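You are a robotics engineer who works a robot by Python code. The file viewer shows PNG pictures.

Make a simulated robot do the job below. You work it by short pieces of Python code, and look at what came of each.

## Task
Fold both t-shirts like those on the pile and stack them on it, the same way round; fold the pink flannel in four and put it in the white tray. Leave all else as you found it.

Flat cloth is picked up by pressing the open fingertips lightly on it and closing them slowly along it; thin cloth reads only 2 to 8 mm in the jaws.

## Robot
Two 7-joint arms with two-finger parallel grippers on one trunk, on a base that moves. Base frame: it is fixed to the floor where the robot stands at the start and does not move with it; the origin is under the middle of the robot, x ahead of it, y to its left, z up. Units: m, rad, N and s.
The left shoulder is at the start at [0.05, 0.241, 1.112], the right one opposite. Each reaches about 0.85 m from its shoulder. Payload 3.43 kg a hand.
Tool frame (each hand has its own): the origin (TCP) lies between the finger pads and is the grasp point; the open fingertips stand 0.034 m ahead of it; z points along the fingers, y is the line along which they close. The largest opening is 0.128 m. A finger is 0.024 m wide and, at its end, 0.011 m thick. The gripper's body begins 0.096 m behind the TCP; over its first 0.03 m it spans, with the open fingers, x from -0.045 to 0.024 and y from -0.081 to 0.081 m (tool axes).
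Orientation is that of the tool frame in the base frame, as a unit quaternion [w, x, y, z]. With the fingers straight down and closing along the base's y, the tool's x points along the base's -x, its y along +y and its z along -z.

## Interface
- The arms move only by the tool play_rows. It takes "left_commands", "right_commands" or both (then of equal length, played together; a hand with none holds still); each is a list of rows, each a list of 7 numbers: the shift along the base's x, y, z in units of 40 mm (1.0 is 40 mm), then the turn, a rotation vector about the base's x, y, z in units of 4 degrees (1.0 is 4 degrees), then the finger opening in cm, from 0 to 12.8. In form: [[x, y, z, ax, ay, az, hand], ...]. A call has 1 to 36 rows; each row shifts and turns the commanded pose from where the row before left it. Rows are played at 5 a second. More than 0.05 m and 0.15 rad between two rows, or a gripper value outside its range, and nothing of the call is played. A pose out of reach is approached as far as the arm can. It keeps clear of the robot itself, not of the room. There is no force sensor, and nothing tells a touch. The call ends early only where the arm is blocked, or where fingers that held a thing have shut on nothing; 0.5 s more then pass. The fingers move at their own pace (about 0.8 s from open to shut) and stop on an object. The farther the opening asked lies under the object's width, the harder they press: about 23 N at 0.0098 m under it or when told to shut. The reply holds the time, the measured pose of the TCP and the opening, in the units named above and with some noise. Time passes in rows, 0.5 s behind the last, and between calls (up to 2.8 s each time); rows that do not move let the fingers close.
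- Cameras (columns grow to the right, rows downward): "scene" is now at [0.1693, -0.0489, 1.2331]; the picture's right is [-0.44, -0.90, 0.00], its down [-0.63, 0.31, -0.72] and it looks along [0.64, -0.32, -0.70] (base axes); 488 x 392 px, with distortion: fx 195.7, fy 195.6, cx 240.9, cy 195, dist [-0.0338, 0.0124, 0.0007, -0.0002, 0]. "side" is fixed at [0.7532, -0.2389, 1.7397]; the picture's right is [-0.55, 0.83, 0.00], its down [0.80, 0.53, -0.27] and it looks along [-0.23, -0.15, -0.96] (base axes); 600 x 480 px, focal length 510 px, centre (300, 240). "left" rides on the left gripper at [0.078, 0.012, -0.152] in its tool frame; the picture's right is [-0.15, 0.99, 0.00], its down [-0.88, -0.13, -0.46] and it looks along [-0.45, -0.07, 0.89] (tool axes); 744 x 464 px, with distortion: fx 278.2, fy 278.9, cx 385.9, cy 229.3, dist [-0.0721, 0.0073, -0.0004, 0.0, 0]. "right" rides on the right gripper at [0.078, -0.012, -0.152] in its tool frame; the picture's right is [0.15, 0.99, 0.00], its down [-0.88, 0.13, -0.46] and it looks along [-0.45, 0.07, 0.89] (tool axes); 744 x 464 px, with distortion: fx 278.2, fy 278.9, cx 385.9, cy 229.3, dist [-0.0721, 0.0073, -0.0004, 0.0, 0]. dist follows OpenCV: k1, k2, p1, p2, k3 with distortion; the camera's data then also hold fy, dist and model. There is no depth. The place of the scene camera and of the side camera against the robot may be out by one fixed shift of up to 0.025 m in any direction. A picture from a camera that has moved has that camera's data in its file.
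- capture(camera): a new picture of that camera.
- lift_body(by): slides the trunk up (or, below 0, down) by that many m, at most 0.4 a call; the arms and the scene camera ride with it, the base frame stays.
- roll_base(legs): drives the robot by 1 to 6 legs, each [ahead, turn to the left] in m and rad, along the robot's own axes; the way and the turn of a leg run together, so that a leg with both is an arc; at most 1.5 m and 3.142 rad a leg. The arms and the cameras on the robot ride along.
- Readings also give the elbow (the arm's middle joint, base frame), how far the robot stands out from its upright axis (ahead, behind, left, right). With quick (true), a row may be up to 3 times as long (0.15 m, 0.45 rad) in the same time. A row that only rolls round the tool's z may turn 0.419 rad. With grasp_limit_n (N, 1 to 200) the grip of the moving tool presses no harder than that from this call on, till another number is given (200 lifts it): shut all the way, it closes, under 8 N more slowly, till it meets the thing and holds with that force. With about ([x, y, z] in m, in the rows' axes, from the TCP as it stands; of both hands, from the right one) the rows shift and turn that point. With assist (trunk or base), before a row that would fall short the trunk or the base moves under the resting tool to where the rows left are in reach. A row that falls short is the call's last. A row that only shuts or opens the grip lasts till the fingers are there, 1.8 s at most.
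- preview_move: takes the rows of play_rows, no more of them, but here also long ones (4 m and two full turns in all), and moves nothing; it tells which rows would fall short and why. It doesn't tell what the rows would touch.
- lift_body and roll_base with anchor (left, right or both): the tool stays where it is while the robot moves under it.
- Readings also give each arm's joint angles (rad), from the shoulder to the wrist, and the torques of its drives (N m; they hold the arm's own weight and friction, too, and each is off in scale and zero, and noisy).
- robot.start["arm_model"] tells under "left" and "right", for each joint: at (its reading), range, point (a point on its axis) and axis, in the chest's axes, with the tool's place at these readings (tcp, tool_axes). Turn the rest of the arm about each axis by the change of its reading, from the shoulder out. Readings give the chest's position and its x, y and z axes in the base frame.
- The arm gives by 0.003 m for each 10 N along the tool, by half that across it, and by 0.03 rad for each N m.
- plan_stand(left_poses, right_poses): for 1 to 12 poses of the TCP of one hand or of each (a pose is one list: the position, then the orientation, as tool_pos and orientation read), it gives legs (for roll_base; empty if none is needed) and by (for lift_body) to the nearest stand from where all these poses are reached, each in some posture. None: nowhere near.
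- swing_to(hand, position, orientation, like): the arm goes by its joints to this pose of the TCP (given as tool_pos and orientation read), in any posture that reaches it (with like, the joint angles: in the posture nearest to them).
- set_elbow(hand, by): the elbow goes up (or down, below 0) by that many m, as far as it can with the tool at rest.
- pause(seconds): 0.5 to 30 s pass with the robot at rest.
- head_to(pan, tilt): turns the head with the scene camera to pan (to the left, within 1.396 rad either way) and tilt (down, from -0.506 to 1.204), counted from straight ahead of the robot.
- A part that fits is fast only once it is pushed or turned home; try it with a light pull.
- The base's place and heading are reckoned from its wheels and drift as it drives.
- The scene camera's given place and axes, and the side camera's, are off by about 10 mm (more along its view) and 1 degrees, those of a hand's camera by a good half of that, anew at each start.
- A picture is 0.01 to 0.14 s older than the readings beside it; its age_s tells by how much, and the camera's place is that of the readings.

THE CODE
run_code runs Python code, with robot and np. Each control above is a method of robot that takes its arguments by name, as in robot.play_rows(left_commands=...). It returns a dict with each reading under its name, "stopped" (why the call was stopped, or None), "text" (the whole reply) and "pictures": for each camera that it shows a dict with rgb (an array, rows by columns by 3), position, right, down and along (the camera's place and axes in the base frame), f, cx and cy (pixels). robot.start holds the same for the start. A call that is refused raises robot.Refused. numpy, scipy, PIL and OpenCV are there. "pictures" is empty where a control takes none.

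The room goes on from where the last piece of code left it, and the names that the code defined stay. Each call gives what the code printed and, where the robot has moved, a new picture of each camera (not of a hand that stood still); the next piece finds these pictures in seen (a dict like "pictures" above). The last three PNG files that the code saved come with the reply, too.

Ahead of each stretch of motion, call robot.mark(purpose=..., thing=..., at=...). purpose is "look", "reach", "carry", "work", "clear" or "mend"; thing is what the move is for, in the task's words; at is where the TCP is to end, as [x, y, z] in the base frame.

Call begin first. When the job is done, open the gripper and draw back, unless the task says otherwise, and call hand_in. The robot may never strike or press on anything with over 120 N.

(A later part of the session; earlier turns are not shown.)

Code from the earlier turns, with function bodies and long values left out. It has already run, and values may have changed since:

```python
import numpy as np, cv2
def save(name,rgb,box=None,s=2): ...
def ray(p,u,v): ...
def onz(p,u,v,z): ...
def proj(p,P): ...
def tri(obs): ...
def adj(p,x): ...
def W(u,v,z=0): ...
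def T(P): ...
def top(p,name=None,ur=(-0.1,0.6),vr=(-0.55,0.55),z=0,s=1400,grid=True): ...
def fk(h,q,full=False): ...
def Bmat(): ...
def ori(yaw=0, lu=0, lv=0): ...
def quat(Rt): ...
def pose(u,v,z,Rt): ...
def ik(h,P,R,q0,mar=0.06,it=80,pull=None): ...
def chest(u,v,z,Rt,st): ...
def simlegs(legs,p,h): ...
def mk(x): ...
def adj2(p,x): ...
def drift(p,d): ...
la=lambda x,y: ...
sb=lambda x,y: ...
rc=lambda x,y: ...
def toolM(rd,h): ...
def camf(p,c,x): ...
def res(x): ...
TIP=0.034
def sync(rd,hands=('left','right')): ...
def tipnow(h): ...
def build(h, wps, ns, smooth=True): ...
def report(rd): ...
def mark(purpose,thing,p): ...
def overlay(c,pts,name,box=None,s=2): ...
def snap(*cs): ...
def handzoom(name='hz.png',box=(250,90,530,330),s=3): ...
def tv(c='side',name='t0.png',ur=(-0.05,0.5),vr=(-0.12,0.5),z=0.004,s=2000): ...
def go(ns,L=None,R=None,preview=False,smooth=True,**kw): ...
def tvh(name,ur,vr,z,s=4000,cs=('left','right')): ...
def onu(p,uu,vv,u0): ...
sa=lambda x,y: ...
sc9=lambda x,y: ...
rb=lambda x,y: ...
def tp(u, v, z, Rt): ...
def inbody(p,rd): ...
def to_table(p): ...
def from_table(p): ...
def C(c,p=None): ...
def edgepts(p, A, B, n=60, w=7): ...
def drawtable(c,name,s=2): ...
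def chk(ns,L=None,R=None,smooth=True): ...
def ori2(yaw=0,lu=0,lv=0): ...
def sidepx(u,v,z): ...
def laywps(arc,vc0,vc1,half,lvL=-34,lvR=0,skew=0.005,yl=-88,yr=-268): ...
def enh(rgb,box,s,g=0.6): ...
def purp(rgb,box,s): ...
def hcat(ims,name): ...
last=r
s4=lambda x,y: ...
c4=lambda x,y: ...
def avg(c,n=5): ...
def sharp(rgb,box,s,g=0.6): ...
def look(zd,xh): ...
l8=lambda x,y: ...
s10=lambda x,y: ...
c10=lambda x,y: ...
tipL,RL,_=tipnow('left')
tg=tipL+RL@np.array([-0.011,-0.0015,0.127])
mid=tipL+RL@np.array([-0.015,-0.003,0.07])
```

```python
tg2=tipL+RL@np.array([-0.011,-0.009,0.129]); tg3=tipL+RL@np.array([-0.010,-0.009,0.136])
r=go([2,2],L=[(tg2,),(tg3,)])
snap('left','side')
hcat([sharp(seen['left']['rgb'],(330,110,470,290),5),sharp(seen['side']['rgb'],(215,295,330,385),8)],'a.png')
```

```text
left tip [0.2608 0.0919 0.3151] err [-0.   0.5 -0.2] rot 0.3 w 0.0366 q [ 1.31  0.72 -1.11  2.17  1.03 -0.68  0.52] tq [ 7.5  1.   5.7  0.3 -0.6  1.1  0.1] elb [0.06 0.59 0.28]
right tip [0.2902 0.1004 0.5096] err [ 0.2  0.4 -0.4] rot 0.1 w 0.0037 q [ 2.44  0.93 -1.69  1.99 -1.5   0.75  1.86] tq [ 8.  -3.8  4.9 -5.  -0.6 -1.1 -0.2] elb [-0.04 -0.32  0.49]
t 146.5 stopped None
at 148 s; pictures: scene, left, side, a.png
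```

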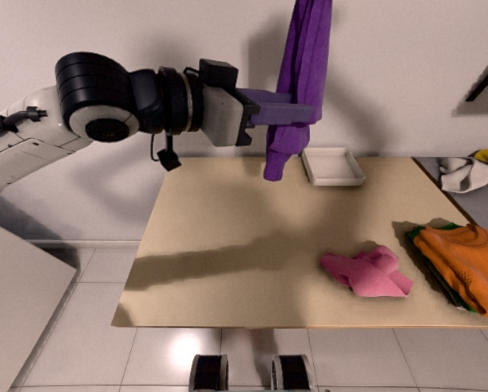

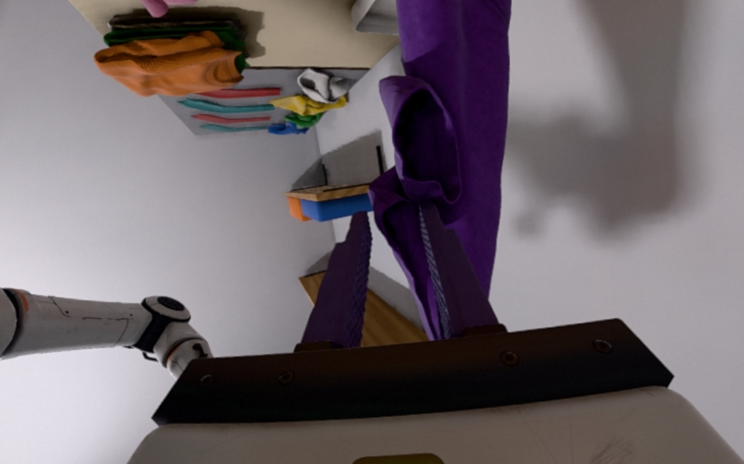

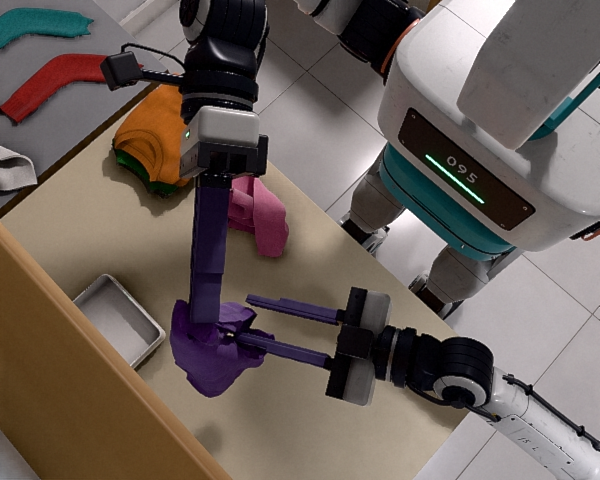

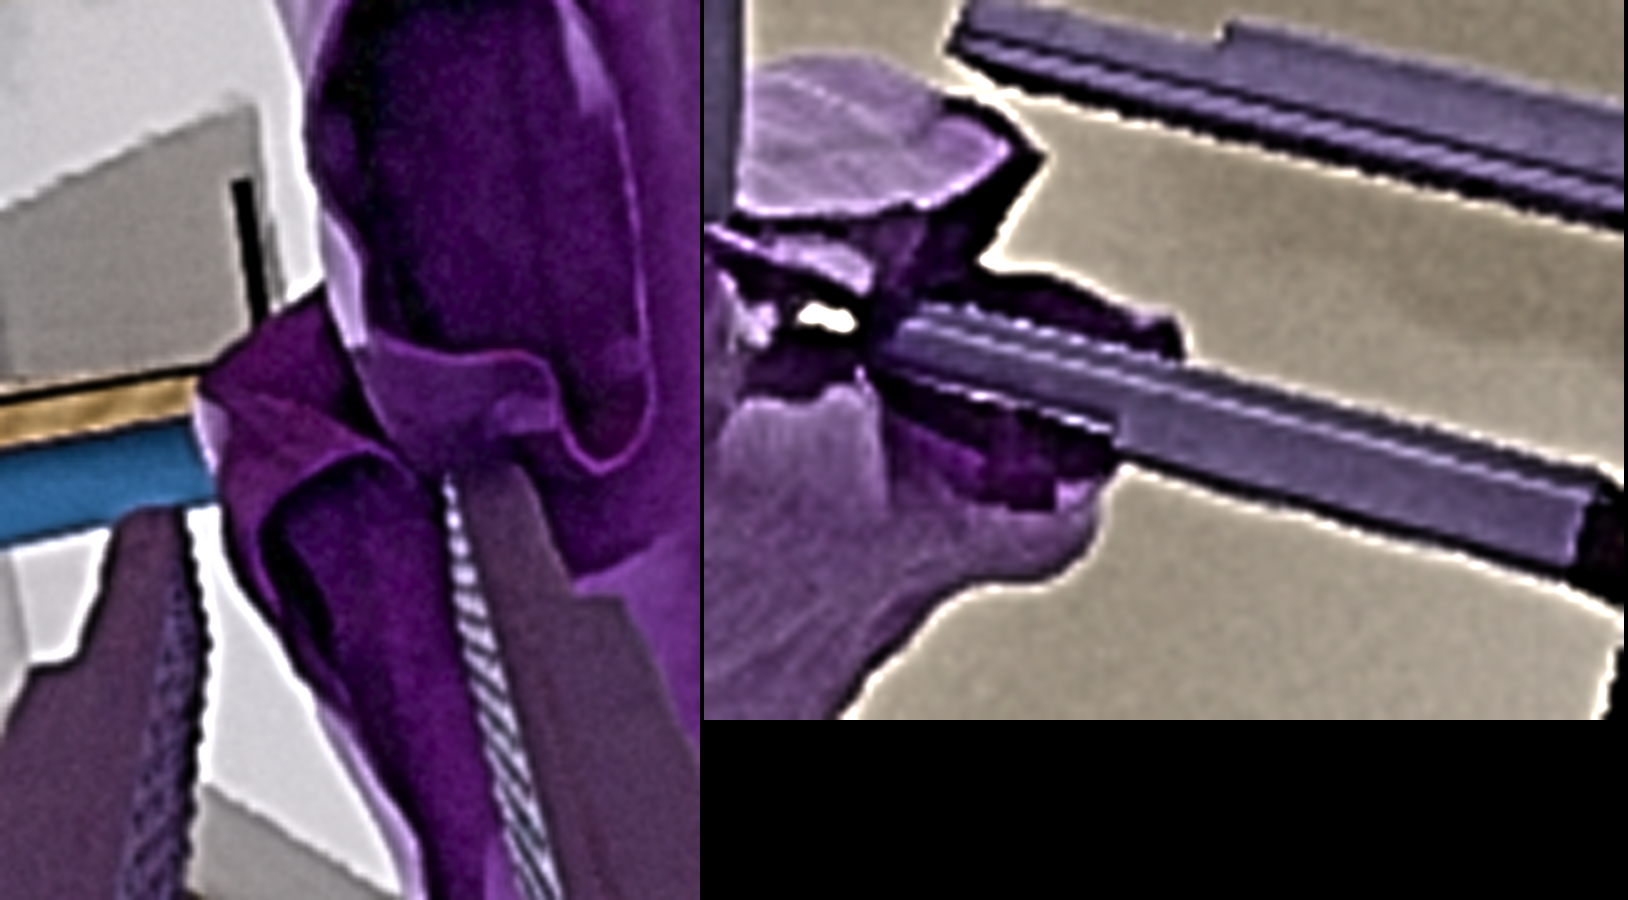

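```python
mark('mend','purple t-shirt, free hem corner: fingertip caught on the hem edge',tipL+RL@np.array([-0.016,0.003,0.127]))
r=go([4,2,3],L=[(tipL+RL@np.array([-0.013,-0.002,0.10]),),(tipL+RL@np.array([-0.016,0.003,0.092]),None,0.043),None])
snap('left','side')
hcat([sharp(seen['left']['rgb'],(330,110,470,290),5),sharp(seen['side']['rgb'],(215,295,330,385),8)],'a.png')
```

```text
left tip [0.2506 0.1337 0.3321] err [-0.2  0.6  0. ] rot 0.3 w 0.0434 q [ 1.36  0.88 -1.09  2.23  1.21 -0.64  0.44] tq [ 7.2  1.7  5.  -0.7 -0.3  1.1  0.1] elb [0.03 0.63 0.3 ]
right tip [0.2901 0.1005 0.5097] err [ 0.1  0.5 -0.3] rot 0.1 w 0.0037 q [ 2.44  0.93 -1.69  1.99 -1.5   0.75  1.86] tq [ 8.  -3.9  4.6 -5.3 -0.6 -1.  -0.2] elb [-0.04 -0.32  0.49]
t 149.4 stopped None
at 151 s; pictures: scene, left, side, a.png
```

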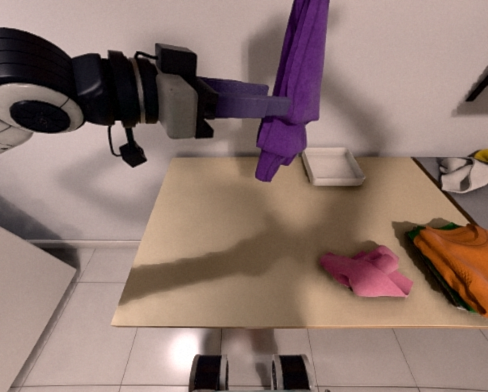

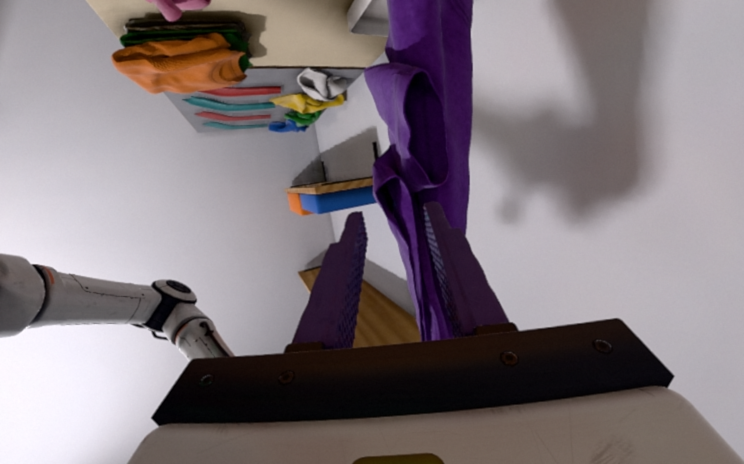

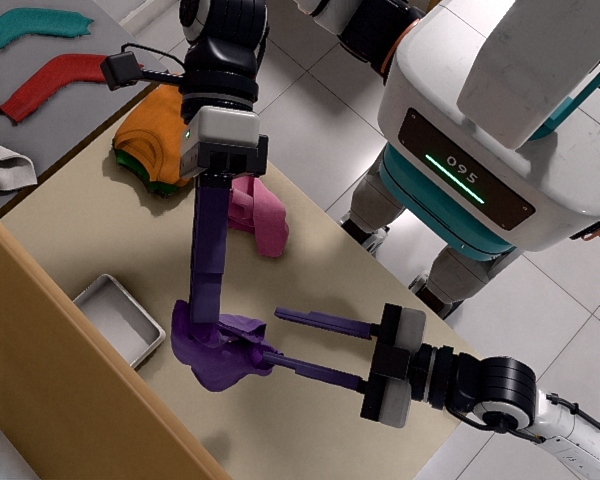

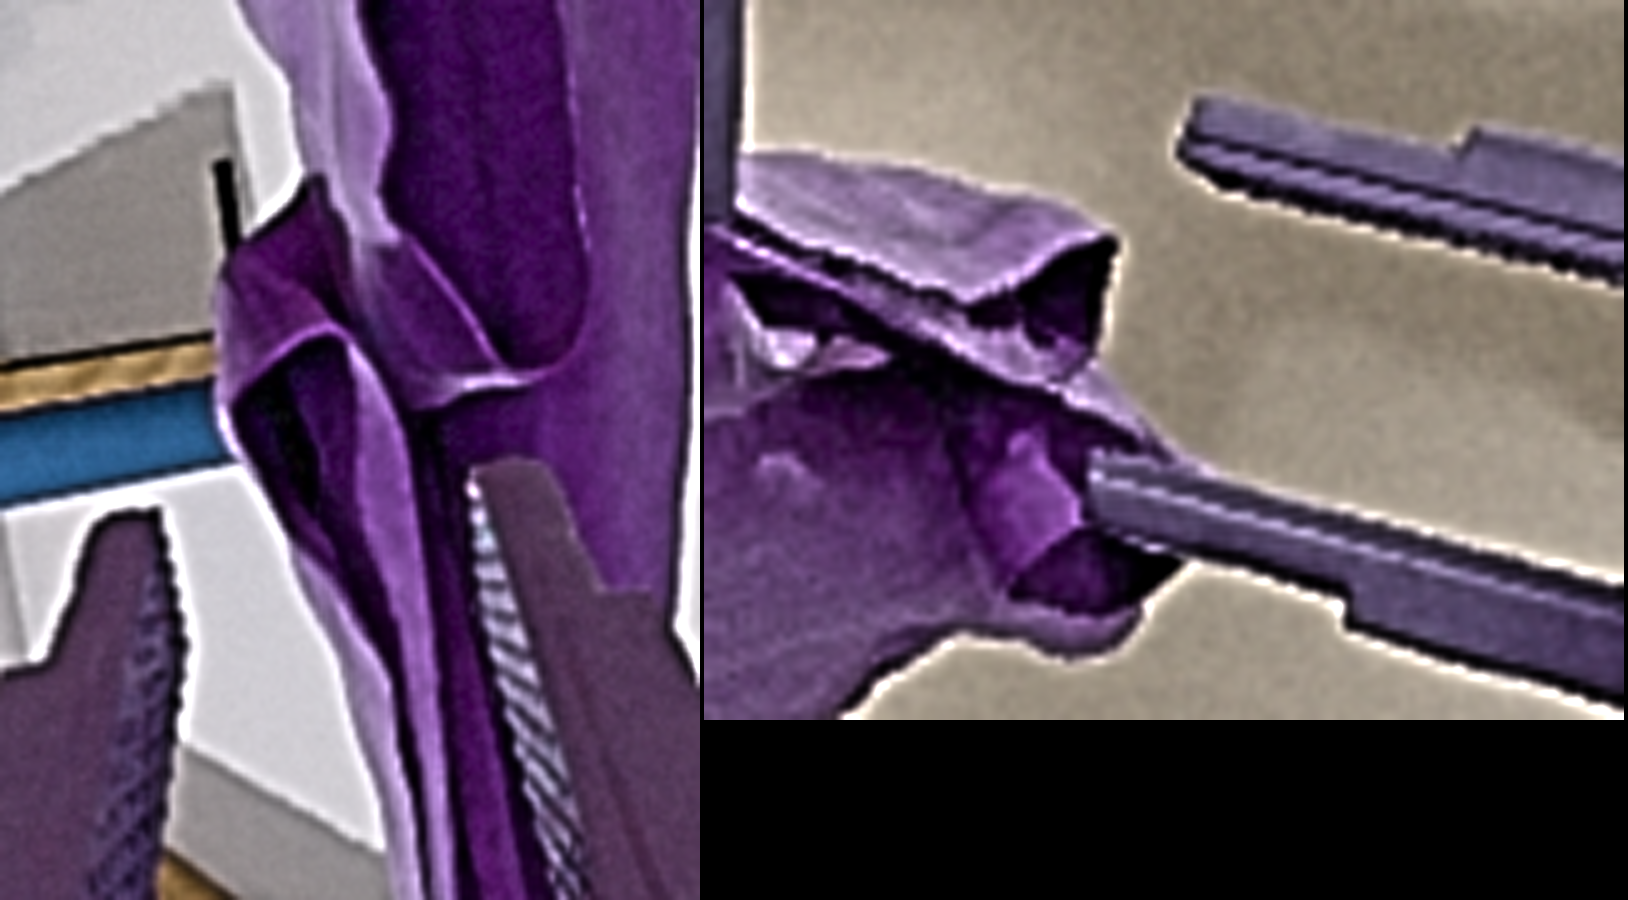

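```python
mark('reach','purple t-shirt, free hem corner',tipL+RL@np.array([-0.014,0.003,0.131]))
r=go([5],L=[(tipL+RL@np.array([-0.014,0.003,0.131]),)])
snap('left','side')
hcat([sharp(seen['left']['rgb'],(330,110,470,290),5),sharp(seen['side']['rgb'],(215,295,330,385),8)],'a.png')
```

```text
left tip [0.27   0.101  0.3201] err [ 0.6  0.3 -0.3] rot 0.3 w 0.0434 q [ 1.34  0.75 -1.12  2.14  1.09 -0.65  0.48] tq [ 8.   2.   5.   0.4 -0.6  1.2  0.1] elb [0.06 0.6  0.29]
right tip [0.2901 0.1005 0.5097] err [ 0.1  0.5 -0.3] rot 0.1 w 0.0037 q [ 2.44  0.93 -1.69  1.99 -1.5   0.75  1.86] tq [ 7.6 -3.5  5.3 -4.9 -0.5 -1.1 -0.2] elb [-0.04 -0.32  0.49]
t 152.2 stopped None
at 154 s; pictures: scene, left, side, a.png
```

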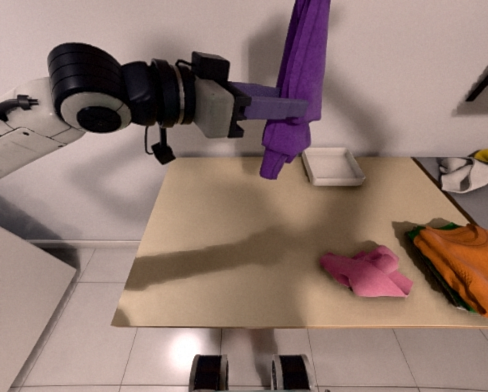

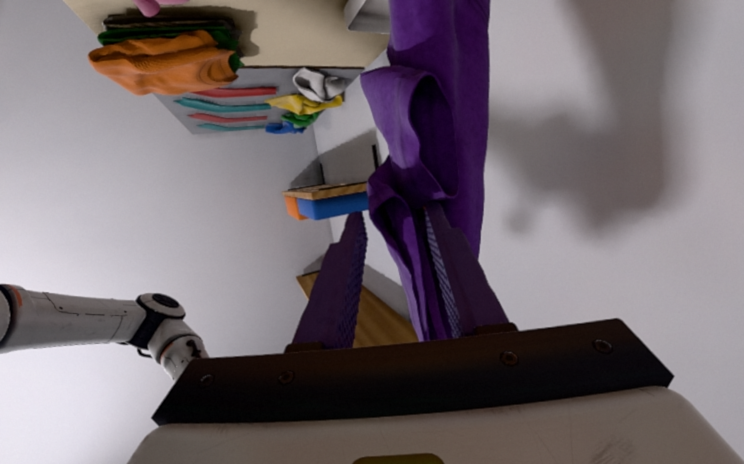

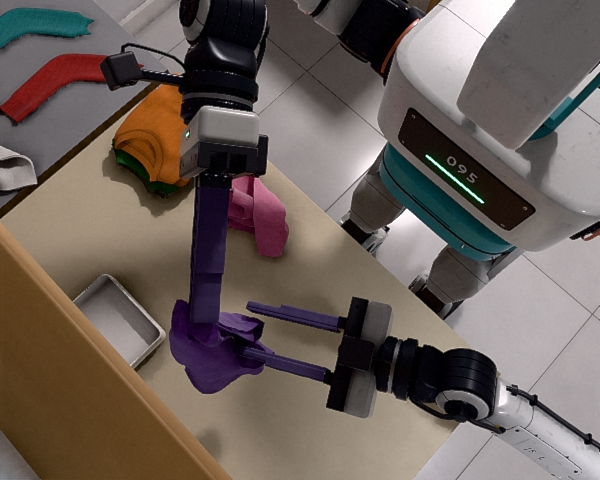

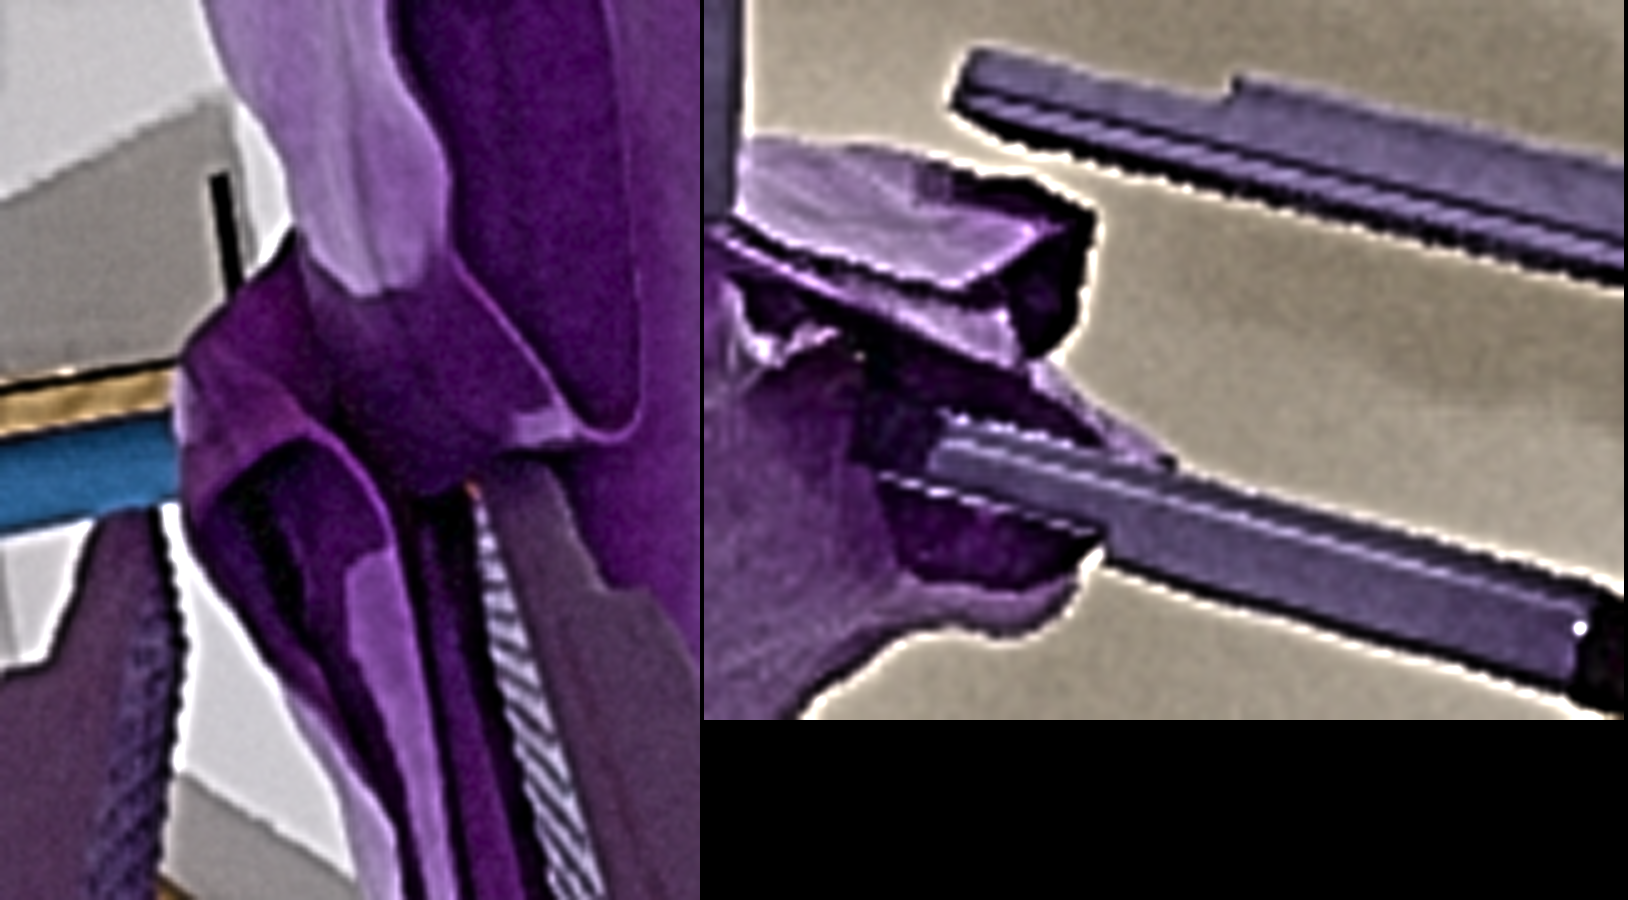

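```python
mark('work','purple t-shirt: pinch the second hem corner',tipL+RL@np.array([-0.012,0.0,0.128]))
r=go([4,1,1],L=[(tipL+RL@np.array([-0.012,0.0,0.128]),None,0.006),(None,None,0.0),None],smooth=False)
snap('left','side')
hcat([sharp(seen['left']['rgb'],(330,110,470,290),5),sharp(seen['side']['rgb'],(215,295,330,385),8)],'a.png')
```

```text
left tip [0.2656 0.1024 0.3192] err [0.5 0.2 0.1] rot 0.2 w 0.0028 q [ 1.33  0.76 -1.12  2.16  1.08 -0.66  0.49] tq [ 7.9  1.1  5.5 -0.  -0.4  1.1  0.1] elb [0.06 0.6  0.29]
right tip [0.2901 0.1005 0.5097] err [ 0.1  0.5 -0.3] rot 0.1 w 0.0037 q [ 2.44  0.93 -1.69  1.99 -1.5   0.75  1.86] tq [ 8.  -3.7  4.8 -5.  -0.6 -1.  -0.2] elb [-0.04 -0.32  0.49]
t 155.8 stopped None
at 157 s; pictures: scene, left, side, a.png
```

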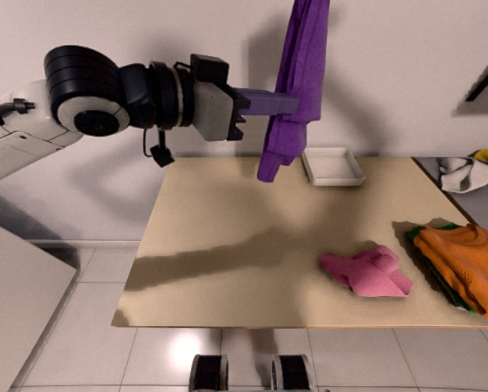

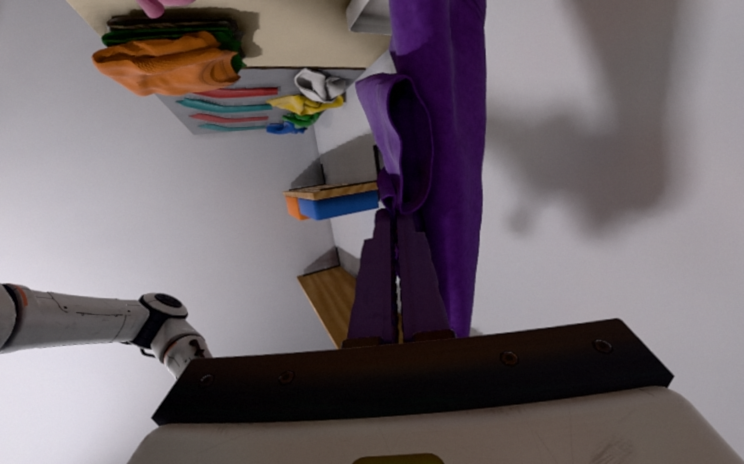

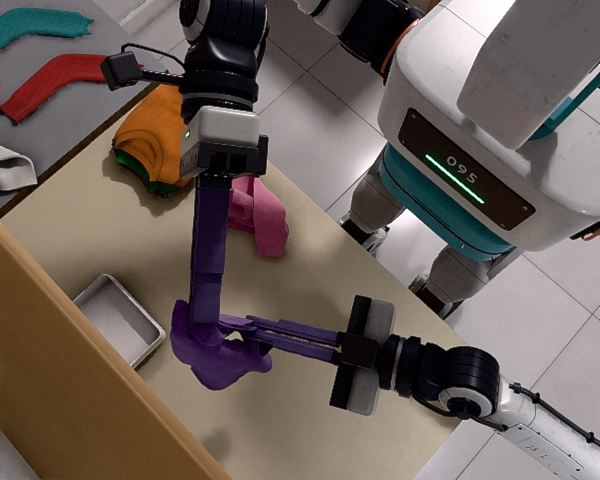

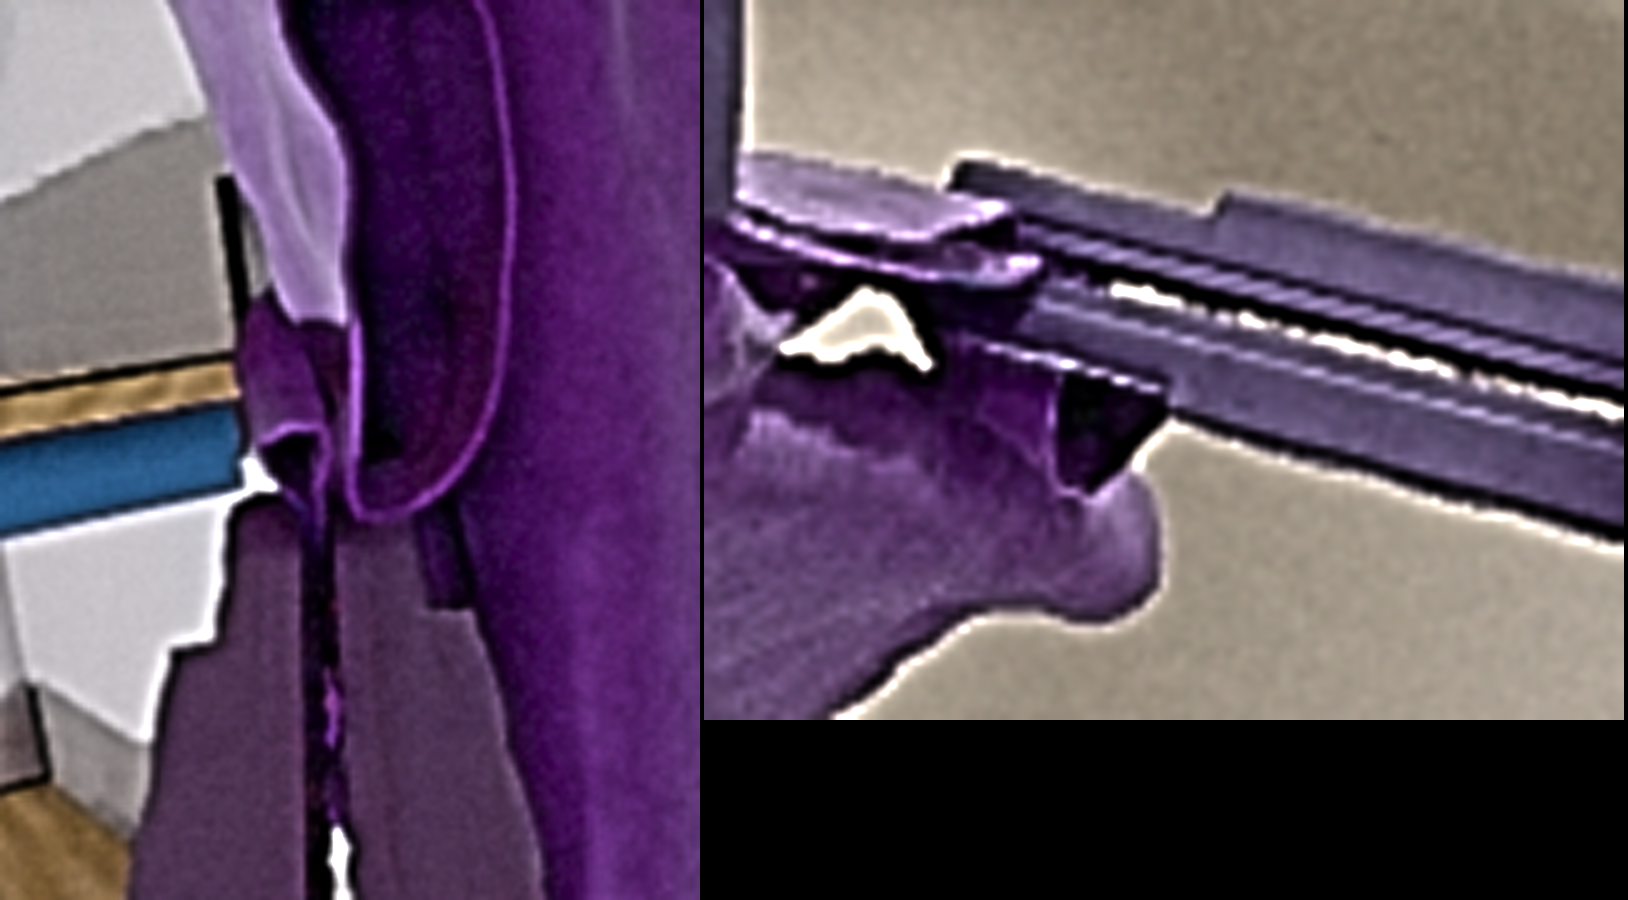

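```python
mark('work','purple t-shirt: spread it by the hem',[0.24,0.28,0.45])
Lw=[([0.245,0.18,0.325],ori2(-90,48,-56)),([0.24,0.25,0.38],ori2(-90,42,-46)),([0.24,0.28,0.45],ori2(-90,38,-38))]
Rw=[([0.275,0.097,0.49],ori2(-245,60,36)),([0.255,0.093,0.475],ori2(-258,49,33)),([0.24,0.09,0.45],ori2(-270,38,30))]
r=go([5,5,5],L=Lw,R=Rw)
snap('left','right','side','scene'); hcat([sharp(seen['scene']['rgb'],(140,0,350,220),4),sharp(seen['side']['rgb'],(160,250,420,480),3.5)],'a.png')
```

```text
Traceback (most recent call last):
  File "code67", line 5, in <module>
    r=go([5,5,5],L=Lw,R=Rw)
  File "code18", line 11, in go
    if not kw.get('quick') and (m1>0.05 or m2>0.15): raise RuntimeError('step too long %s %.3f %.3f'%(h,m1,m2))
                                                     ^^^^^^^^^^^^^^^^^^^^^^^^^^^^^^^^^^^^^^^^^^^^^^^^^^^^^^^^^^
RuntimeError: step too long left_commands 0.020 0.191
at 157 s; pictures: none, as the robot has not moved
```

```python
Lw=[([0.245,0.18,0.325],ori2(-80,14,-68)),([0.24,0.25,0.38],ori2(-87,18,-55)),([0.24,0.28,0.45],ori2(-90,22,-42))]
Rw=[([0.275,0.097,0.49],ori2(-245,58,38)),([0.255,0.093,0.475],ori2(-258,44,38)),([0.24,0.09,0.45],ori2(-270,30,36))]
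r=go([5,5,5],L=Lw,R=Rw)
snap('left','right','side','scene'); hcat([sharp(seen['scene']['rgb'],(140,0,350,220),4),sharp(seen['side']['rgb'],(160,250,420,480),3.5)],'a.png')
```

```text
left tip [0.2402 0.2802 0.4501] err [0.2 0.1 0.2] rot 0.1 w 0.0028 q [ 1.87  0.81 -0.94  1.58  2.03 -1.59 -0.68] tq [ 8.1  0.1  4.4 -1.  -0.1  0.6  0. ] elb [0.04 0.62 0.41]
right tip [0.2403 0.0904 0.4491] err [ 0.4  0.4 -0.8] rot 0.1 w 0.0037 q [ 2.47  0.81 -1.72  1.72 -0.89  1.17  2.41] tq [ 8.3 -3.2  4.  -4.6 -0.4 -0.4 -0.1] elb [-0.02 -0.29  0.51]
t 160.2 stopped None
at 163 s; pictures: scene, right, left, side, a.png
```

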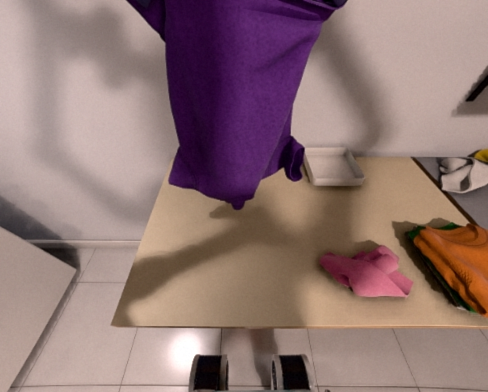

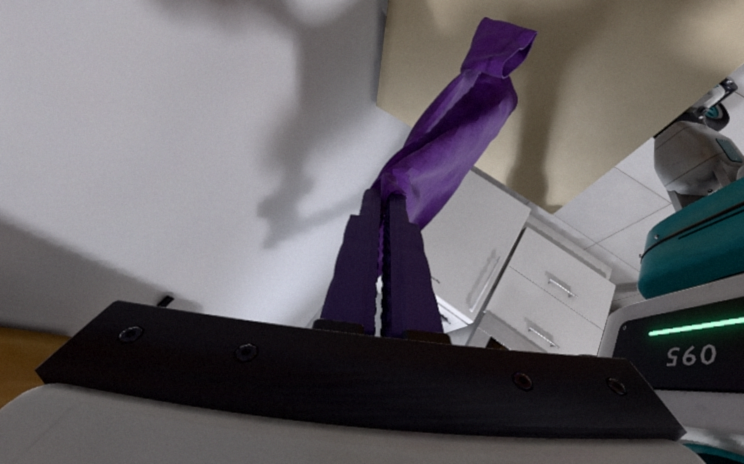

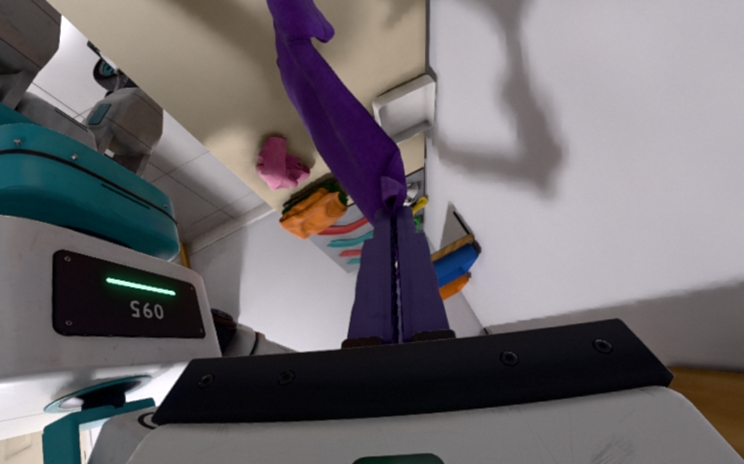

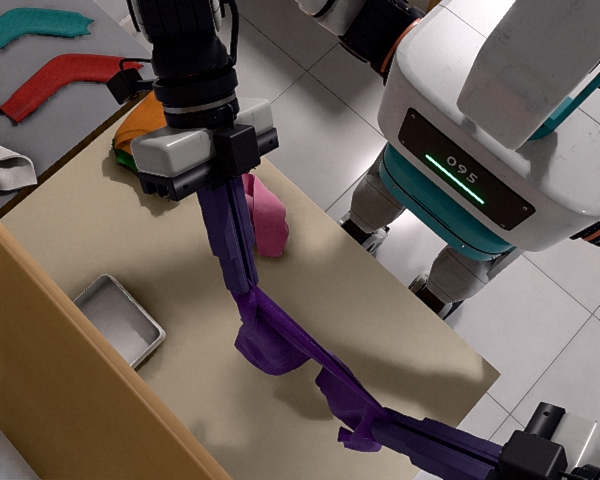

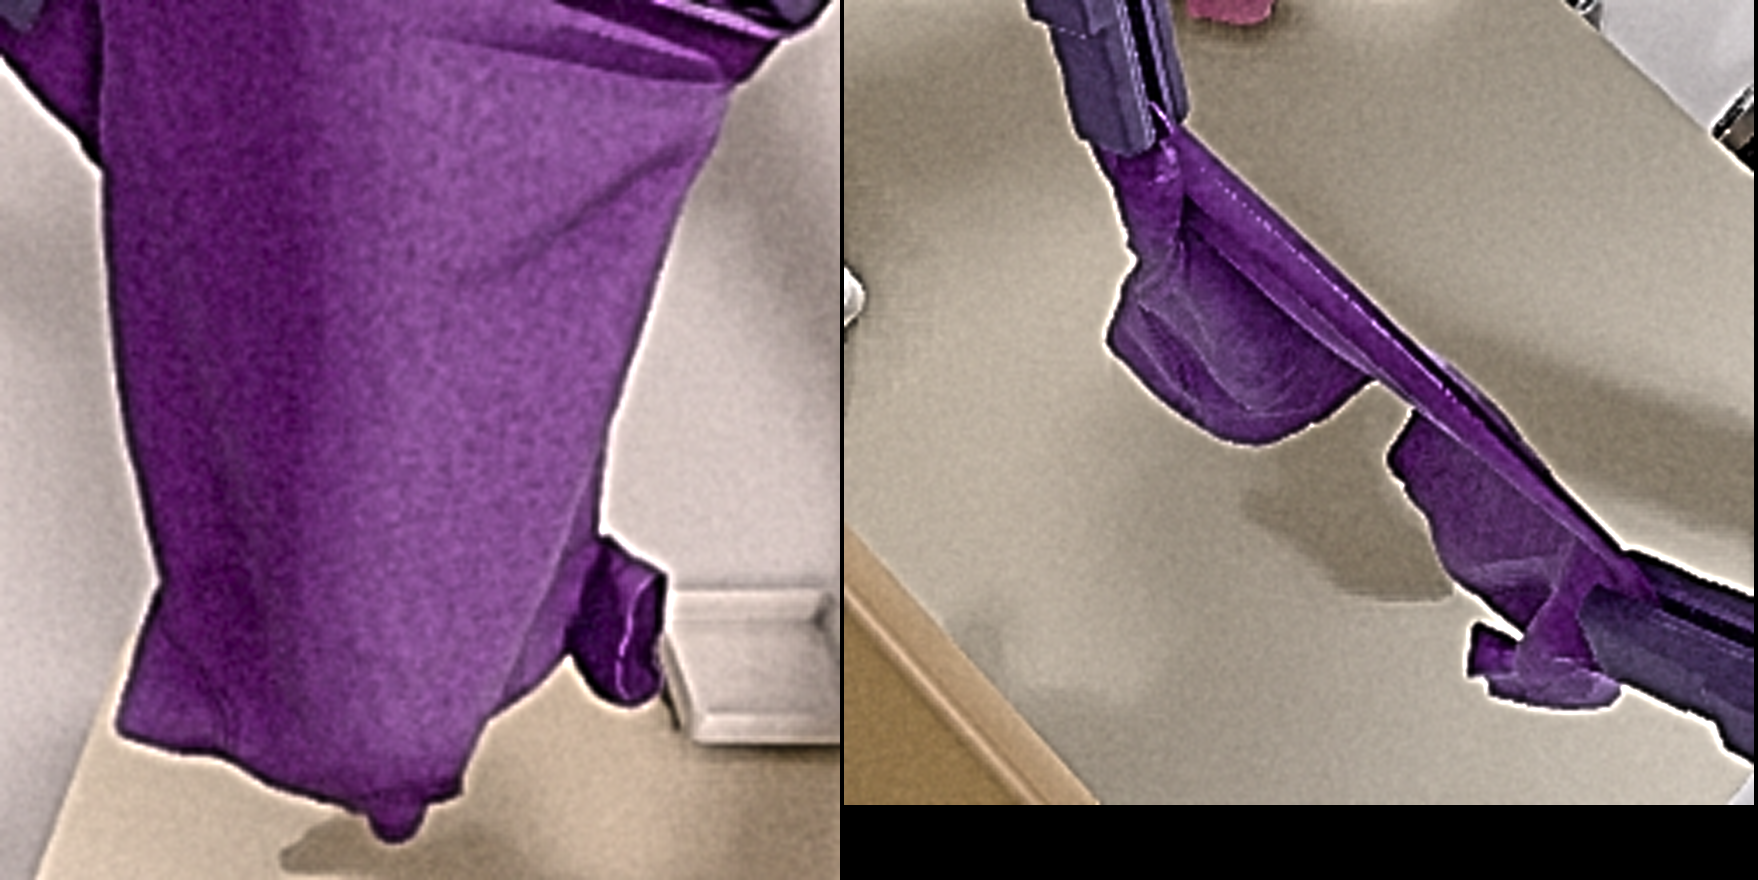

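```python
avg('scene',4); avg('side',3)
hcat([sharp(seen['scene']['rgb'],(160,125,315,220),9,0.5)],'a.png')
hcat([sharp(seen['side']['rgb'],(225,280,400,460),6,0.5),sharp(seen['right']['rgb'],(440,5,550,130),6,0.5)],'b.png')
```

```text
at 163 s; pictures: a.png, b.png
```

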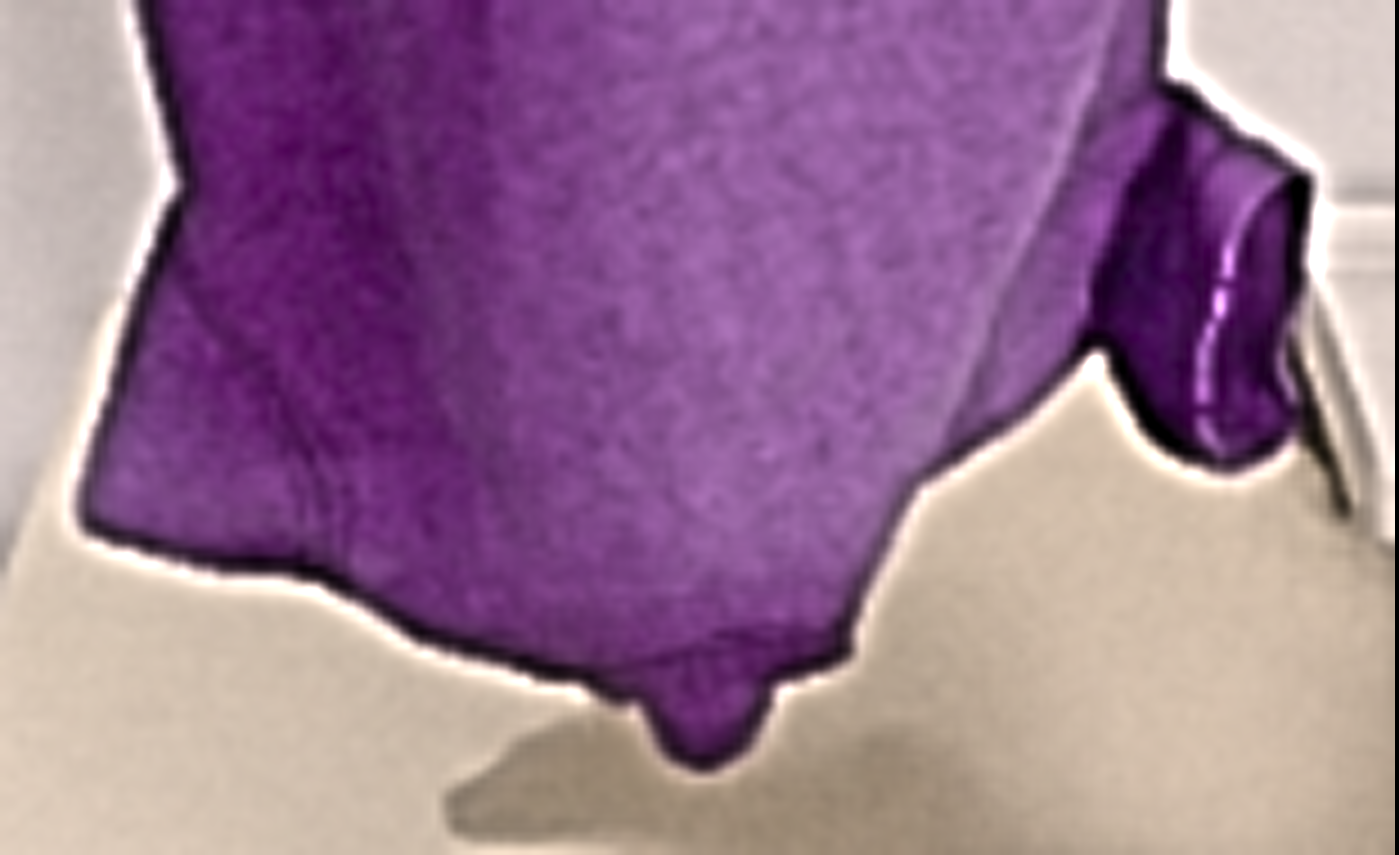

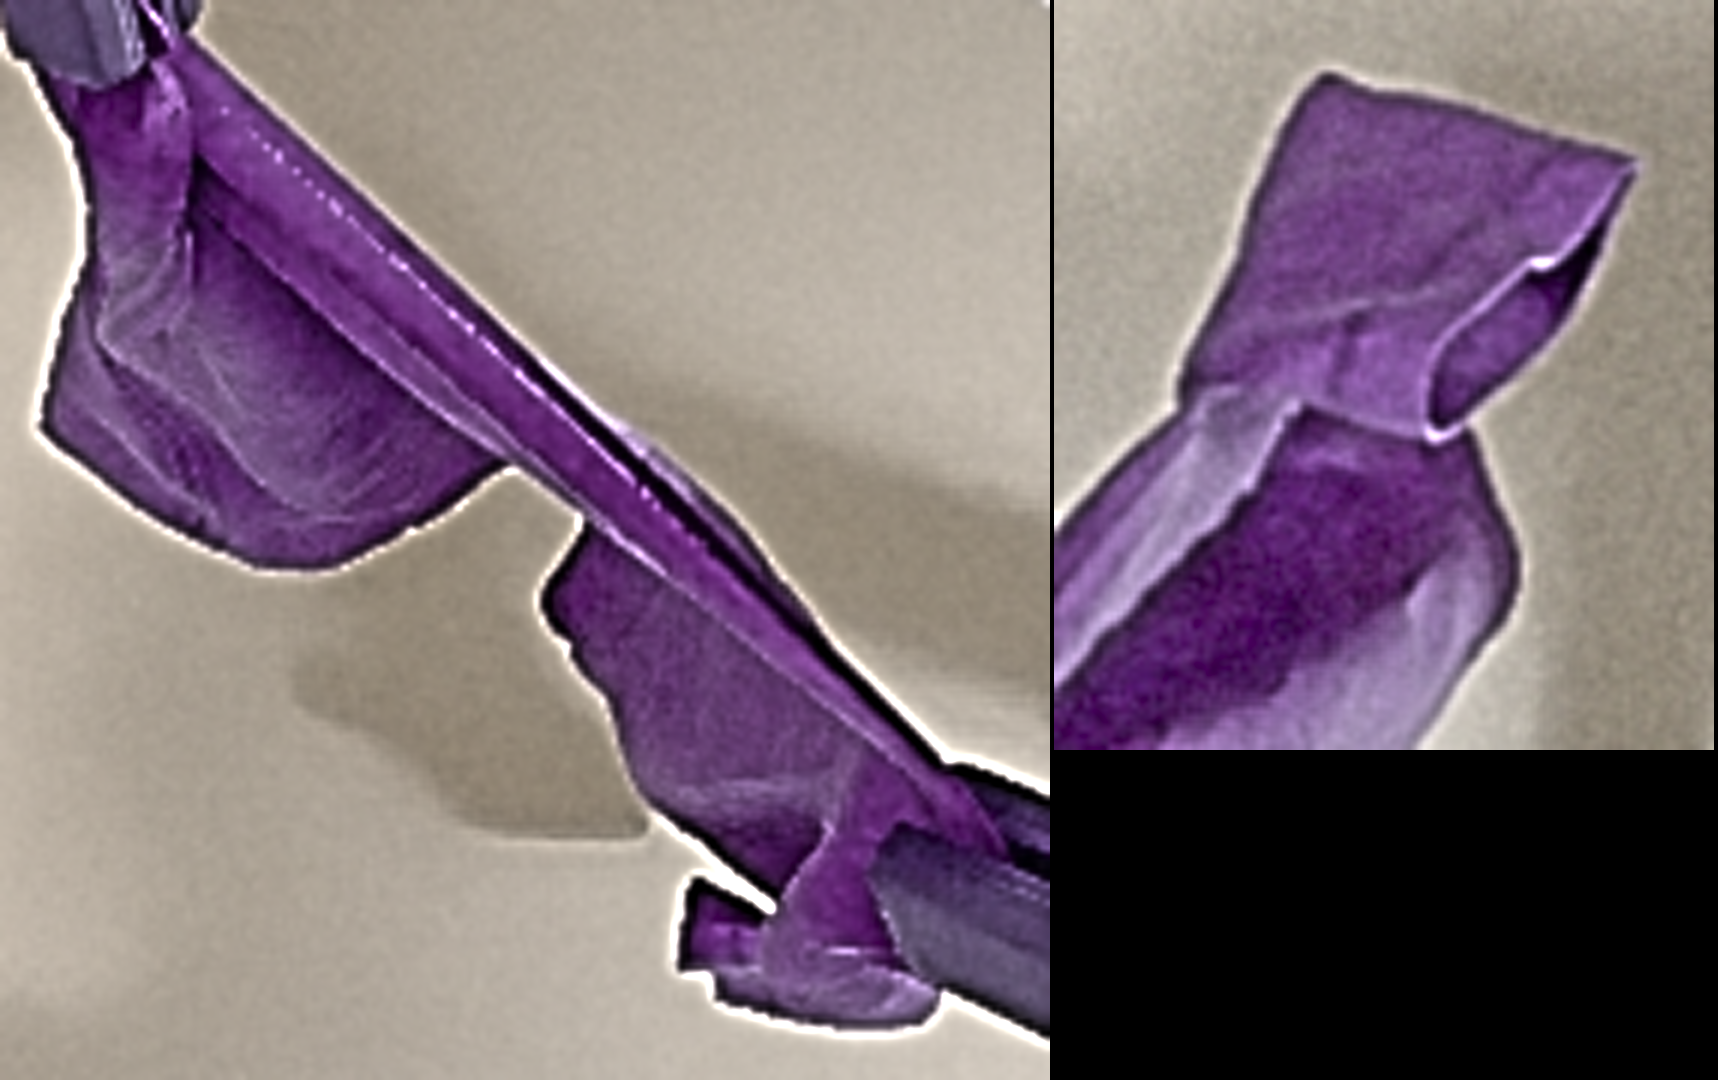

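```python
def ikt(h,lst,dz=0,q=None,st=None):
    q=q if q is not None else last[h+'_joint angles']; b=T(last['chest position']); st=st or (b[0],b[1],0,last['chest position'][2]+dz)
    for u,v,z,Rm in lst:
        p=np.array([u,v,z])-TIP*Rm[:,2]; P,R=chest(*p,Rm,st); q,e=ik(h,P,R,q); print('  ',h,(u,v,z),round(e,3),q.round(2))
for dz in(0,0.1):
    print(dz)
    ikt('left',[(0.24,0.24,0.49,ori2(-90,28,-5)),(0.2,0.31,0.43,ori2(-90,20,-8)),(0.08,0.31,0.39,ori2(-90,10,-10)),(0.25,0.31,0.27,ori2(-90,5,-8)),(0.42,0.31,0.03,ori2(-90,12,-5))],dz)
    ikt('right',[(0.24,0.2,0.22,ori2(-270,0,80)),(0.2,0.05,0.43,ori2(-270,20,8)),(0.08,0.04,0.39,ori2(-270,10,10)),(0.25,0.04,0.27,ori2(-270,5,8)),(0.42,0.04,0.03,ori2(-270,12,5))],dz)
```

```text
0
   left (0.24, 0.24, 0.49) 0.0 [ 2.3   0.35 -1.24  1.33  1.76 -1.95 -0.49]
   left (0.2, 0.31, 0.43) 0.0 [ 2.21  0.64 -1.22  1.63  1.94 -1.94 -0.44]
   left (0.08, 0.31, 0.39) 0.0 [ 2.21  0.77 -1.13  1.93  2.27 -1.93 -0.13]
   left (0.25, 0.31, 0.27) 0.0 [ 1.87  0.66 -1.34  1.62  1.84 -1.8  -0.53]
   left (0.42, 0.31, 0.03) 0.0 [ 1.47  0.41 -1.54  1.1   1.43 -1.31 -0.89]
   right (0.24, 0.2, 0.22) 0.0 [ 1.35  0.83 -1.5   1.77 -0.38  0.64  1.71]
   right (0.2, 0.05, 0.43) 0.0 [ 2.68  0.55 -1.87  1.6  -0.86  1.56  2.56]
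   right (0.08, 0.04, 0.39) 0.0 [ 2.77  0.72 -1.82  1.91 -0.65  1.59  2.75]
   right (0.25, 0.04, 0.27) 0.0 [ 2.35  0.54 -2.01  1.6  -0.91  1.41  2.48]
   right (0.42, 0.04, 0.03) 0.0 [ 1.78  0.26 -2.17  1.07 -1.18  1.    2.25]
0.1
   left (0.24, 0.24, 0.49) 0.0 [ 2.12  0.48 -1.25  1.71  1.7  -1.82 -0.3 ]
   left (0.2, 0.31, 0.43) 0.0 [ 1.99  0.77 -1.2   1.95  1.83 -1.81 -0.33]
   left (0.08, 0.31, 0.39) 0.0 [ 1.97  0.88 -1.11  2.24  2.12 -1.78 -0.07]
   left (0.25, 0.31, 0.27) 0.0 [ 1.64  0.73 -1.34  1.78  1.68 -1.66 -0.5 ]
   left (0.42, 0.31, 0.03) 0.0 [ 1.29  0.36 -1.52  0.97  1.32 -1.16 -0.94]
   right (0.24, 0.2, 0.22) 0.0 [ 1.1   0.77 -1.45  1.64 -0.4   0.67  1.49]
   right (0.2, 0.05, 0.43) 0.0 [ 2.64  0.63 -2.    1.91 -0.95  1.3   2.68]
   right (0.08, 0.04, 0.39) 0.0 [ 2.73  0.79 -1.95  2.22 -0.77  1.32  2.82]
   right (0.25, 0.04, 0.27) 0.0 [ 2.26  0.55 -2.15  1.76 -1.01  1.16  2.53]
   right (0.42, 0.04, 0.03) 0.0 [ 1.59  0.19 -2.23  0.94 -1.19  0.85  2.22]
at 163 s; pictures: none, as the robot has not moved
```

```python
mark('mend','purple t-shirt: first hem corner was gripped doubled',[0.23,0.05,0.23])
Lw=[([0.24,0.26,0.465],ori2(-90,28,-28)),([0.24,0.245,0.475],ori2(-90,33,-16)),None,None]
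Rw=[([0.24,0.10,0.385],ori2(-270,22,48)),([0.24,0.155,0.325],ori2(-270,14,60)),([0.24,0.148,0.328],None,0.045),([0.23,0.04,0.25],ori2(-270,5,74),0.05)]
r=go([4,4,3,6],L=Lw,R=Rw)
robot.pause(seconds=1.0)
snap('left','right','side','scene'); hcat([sharp(seen['scene']['rgb'],(130,0,340,240),4),sharp(seen['side']['rgb'],(200,250,420,480),3.5)],'a.png'); hcat([sharp(seen['right']['rgb'],(230,0,530,350),3)],'b.png')
```

```text
left tip [0.2404 0.2457 0.4759] err [0.3 0.7 0.9] rot 0.2 w 0.0028 q [ 2.19  0.54 -1.14  1.59  1.76 -1.77 -0.46] tq [ 7.5  0.3  3.9 -2.9 -0.7  0.5  0. ] elb [0.05 0.55 0.5 ]
right tip [0.2296 0.0396 0.2496] err [-0.5 -0.4 -0.5] rot 0.3 w 0.0512 q [ 1.58  1.22 -1.62  1.77 -0.3   0.99  1.61] tq [ 9.8 -1.2  5.8 -0.4  0.7 -0.2 -0.1] elb [-0.04 -0.36  0.34]
t 167.5 stopped None
at 170 s; pictures: scene, right, left, side, a.png, b.png
```

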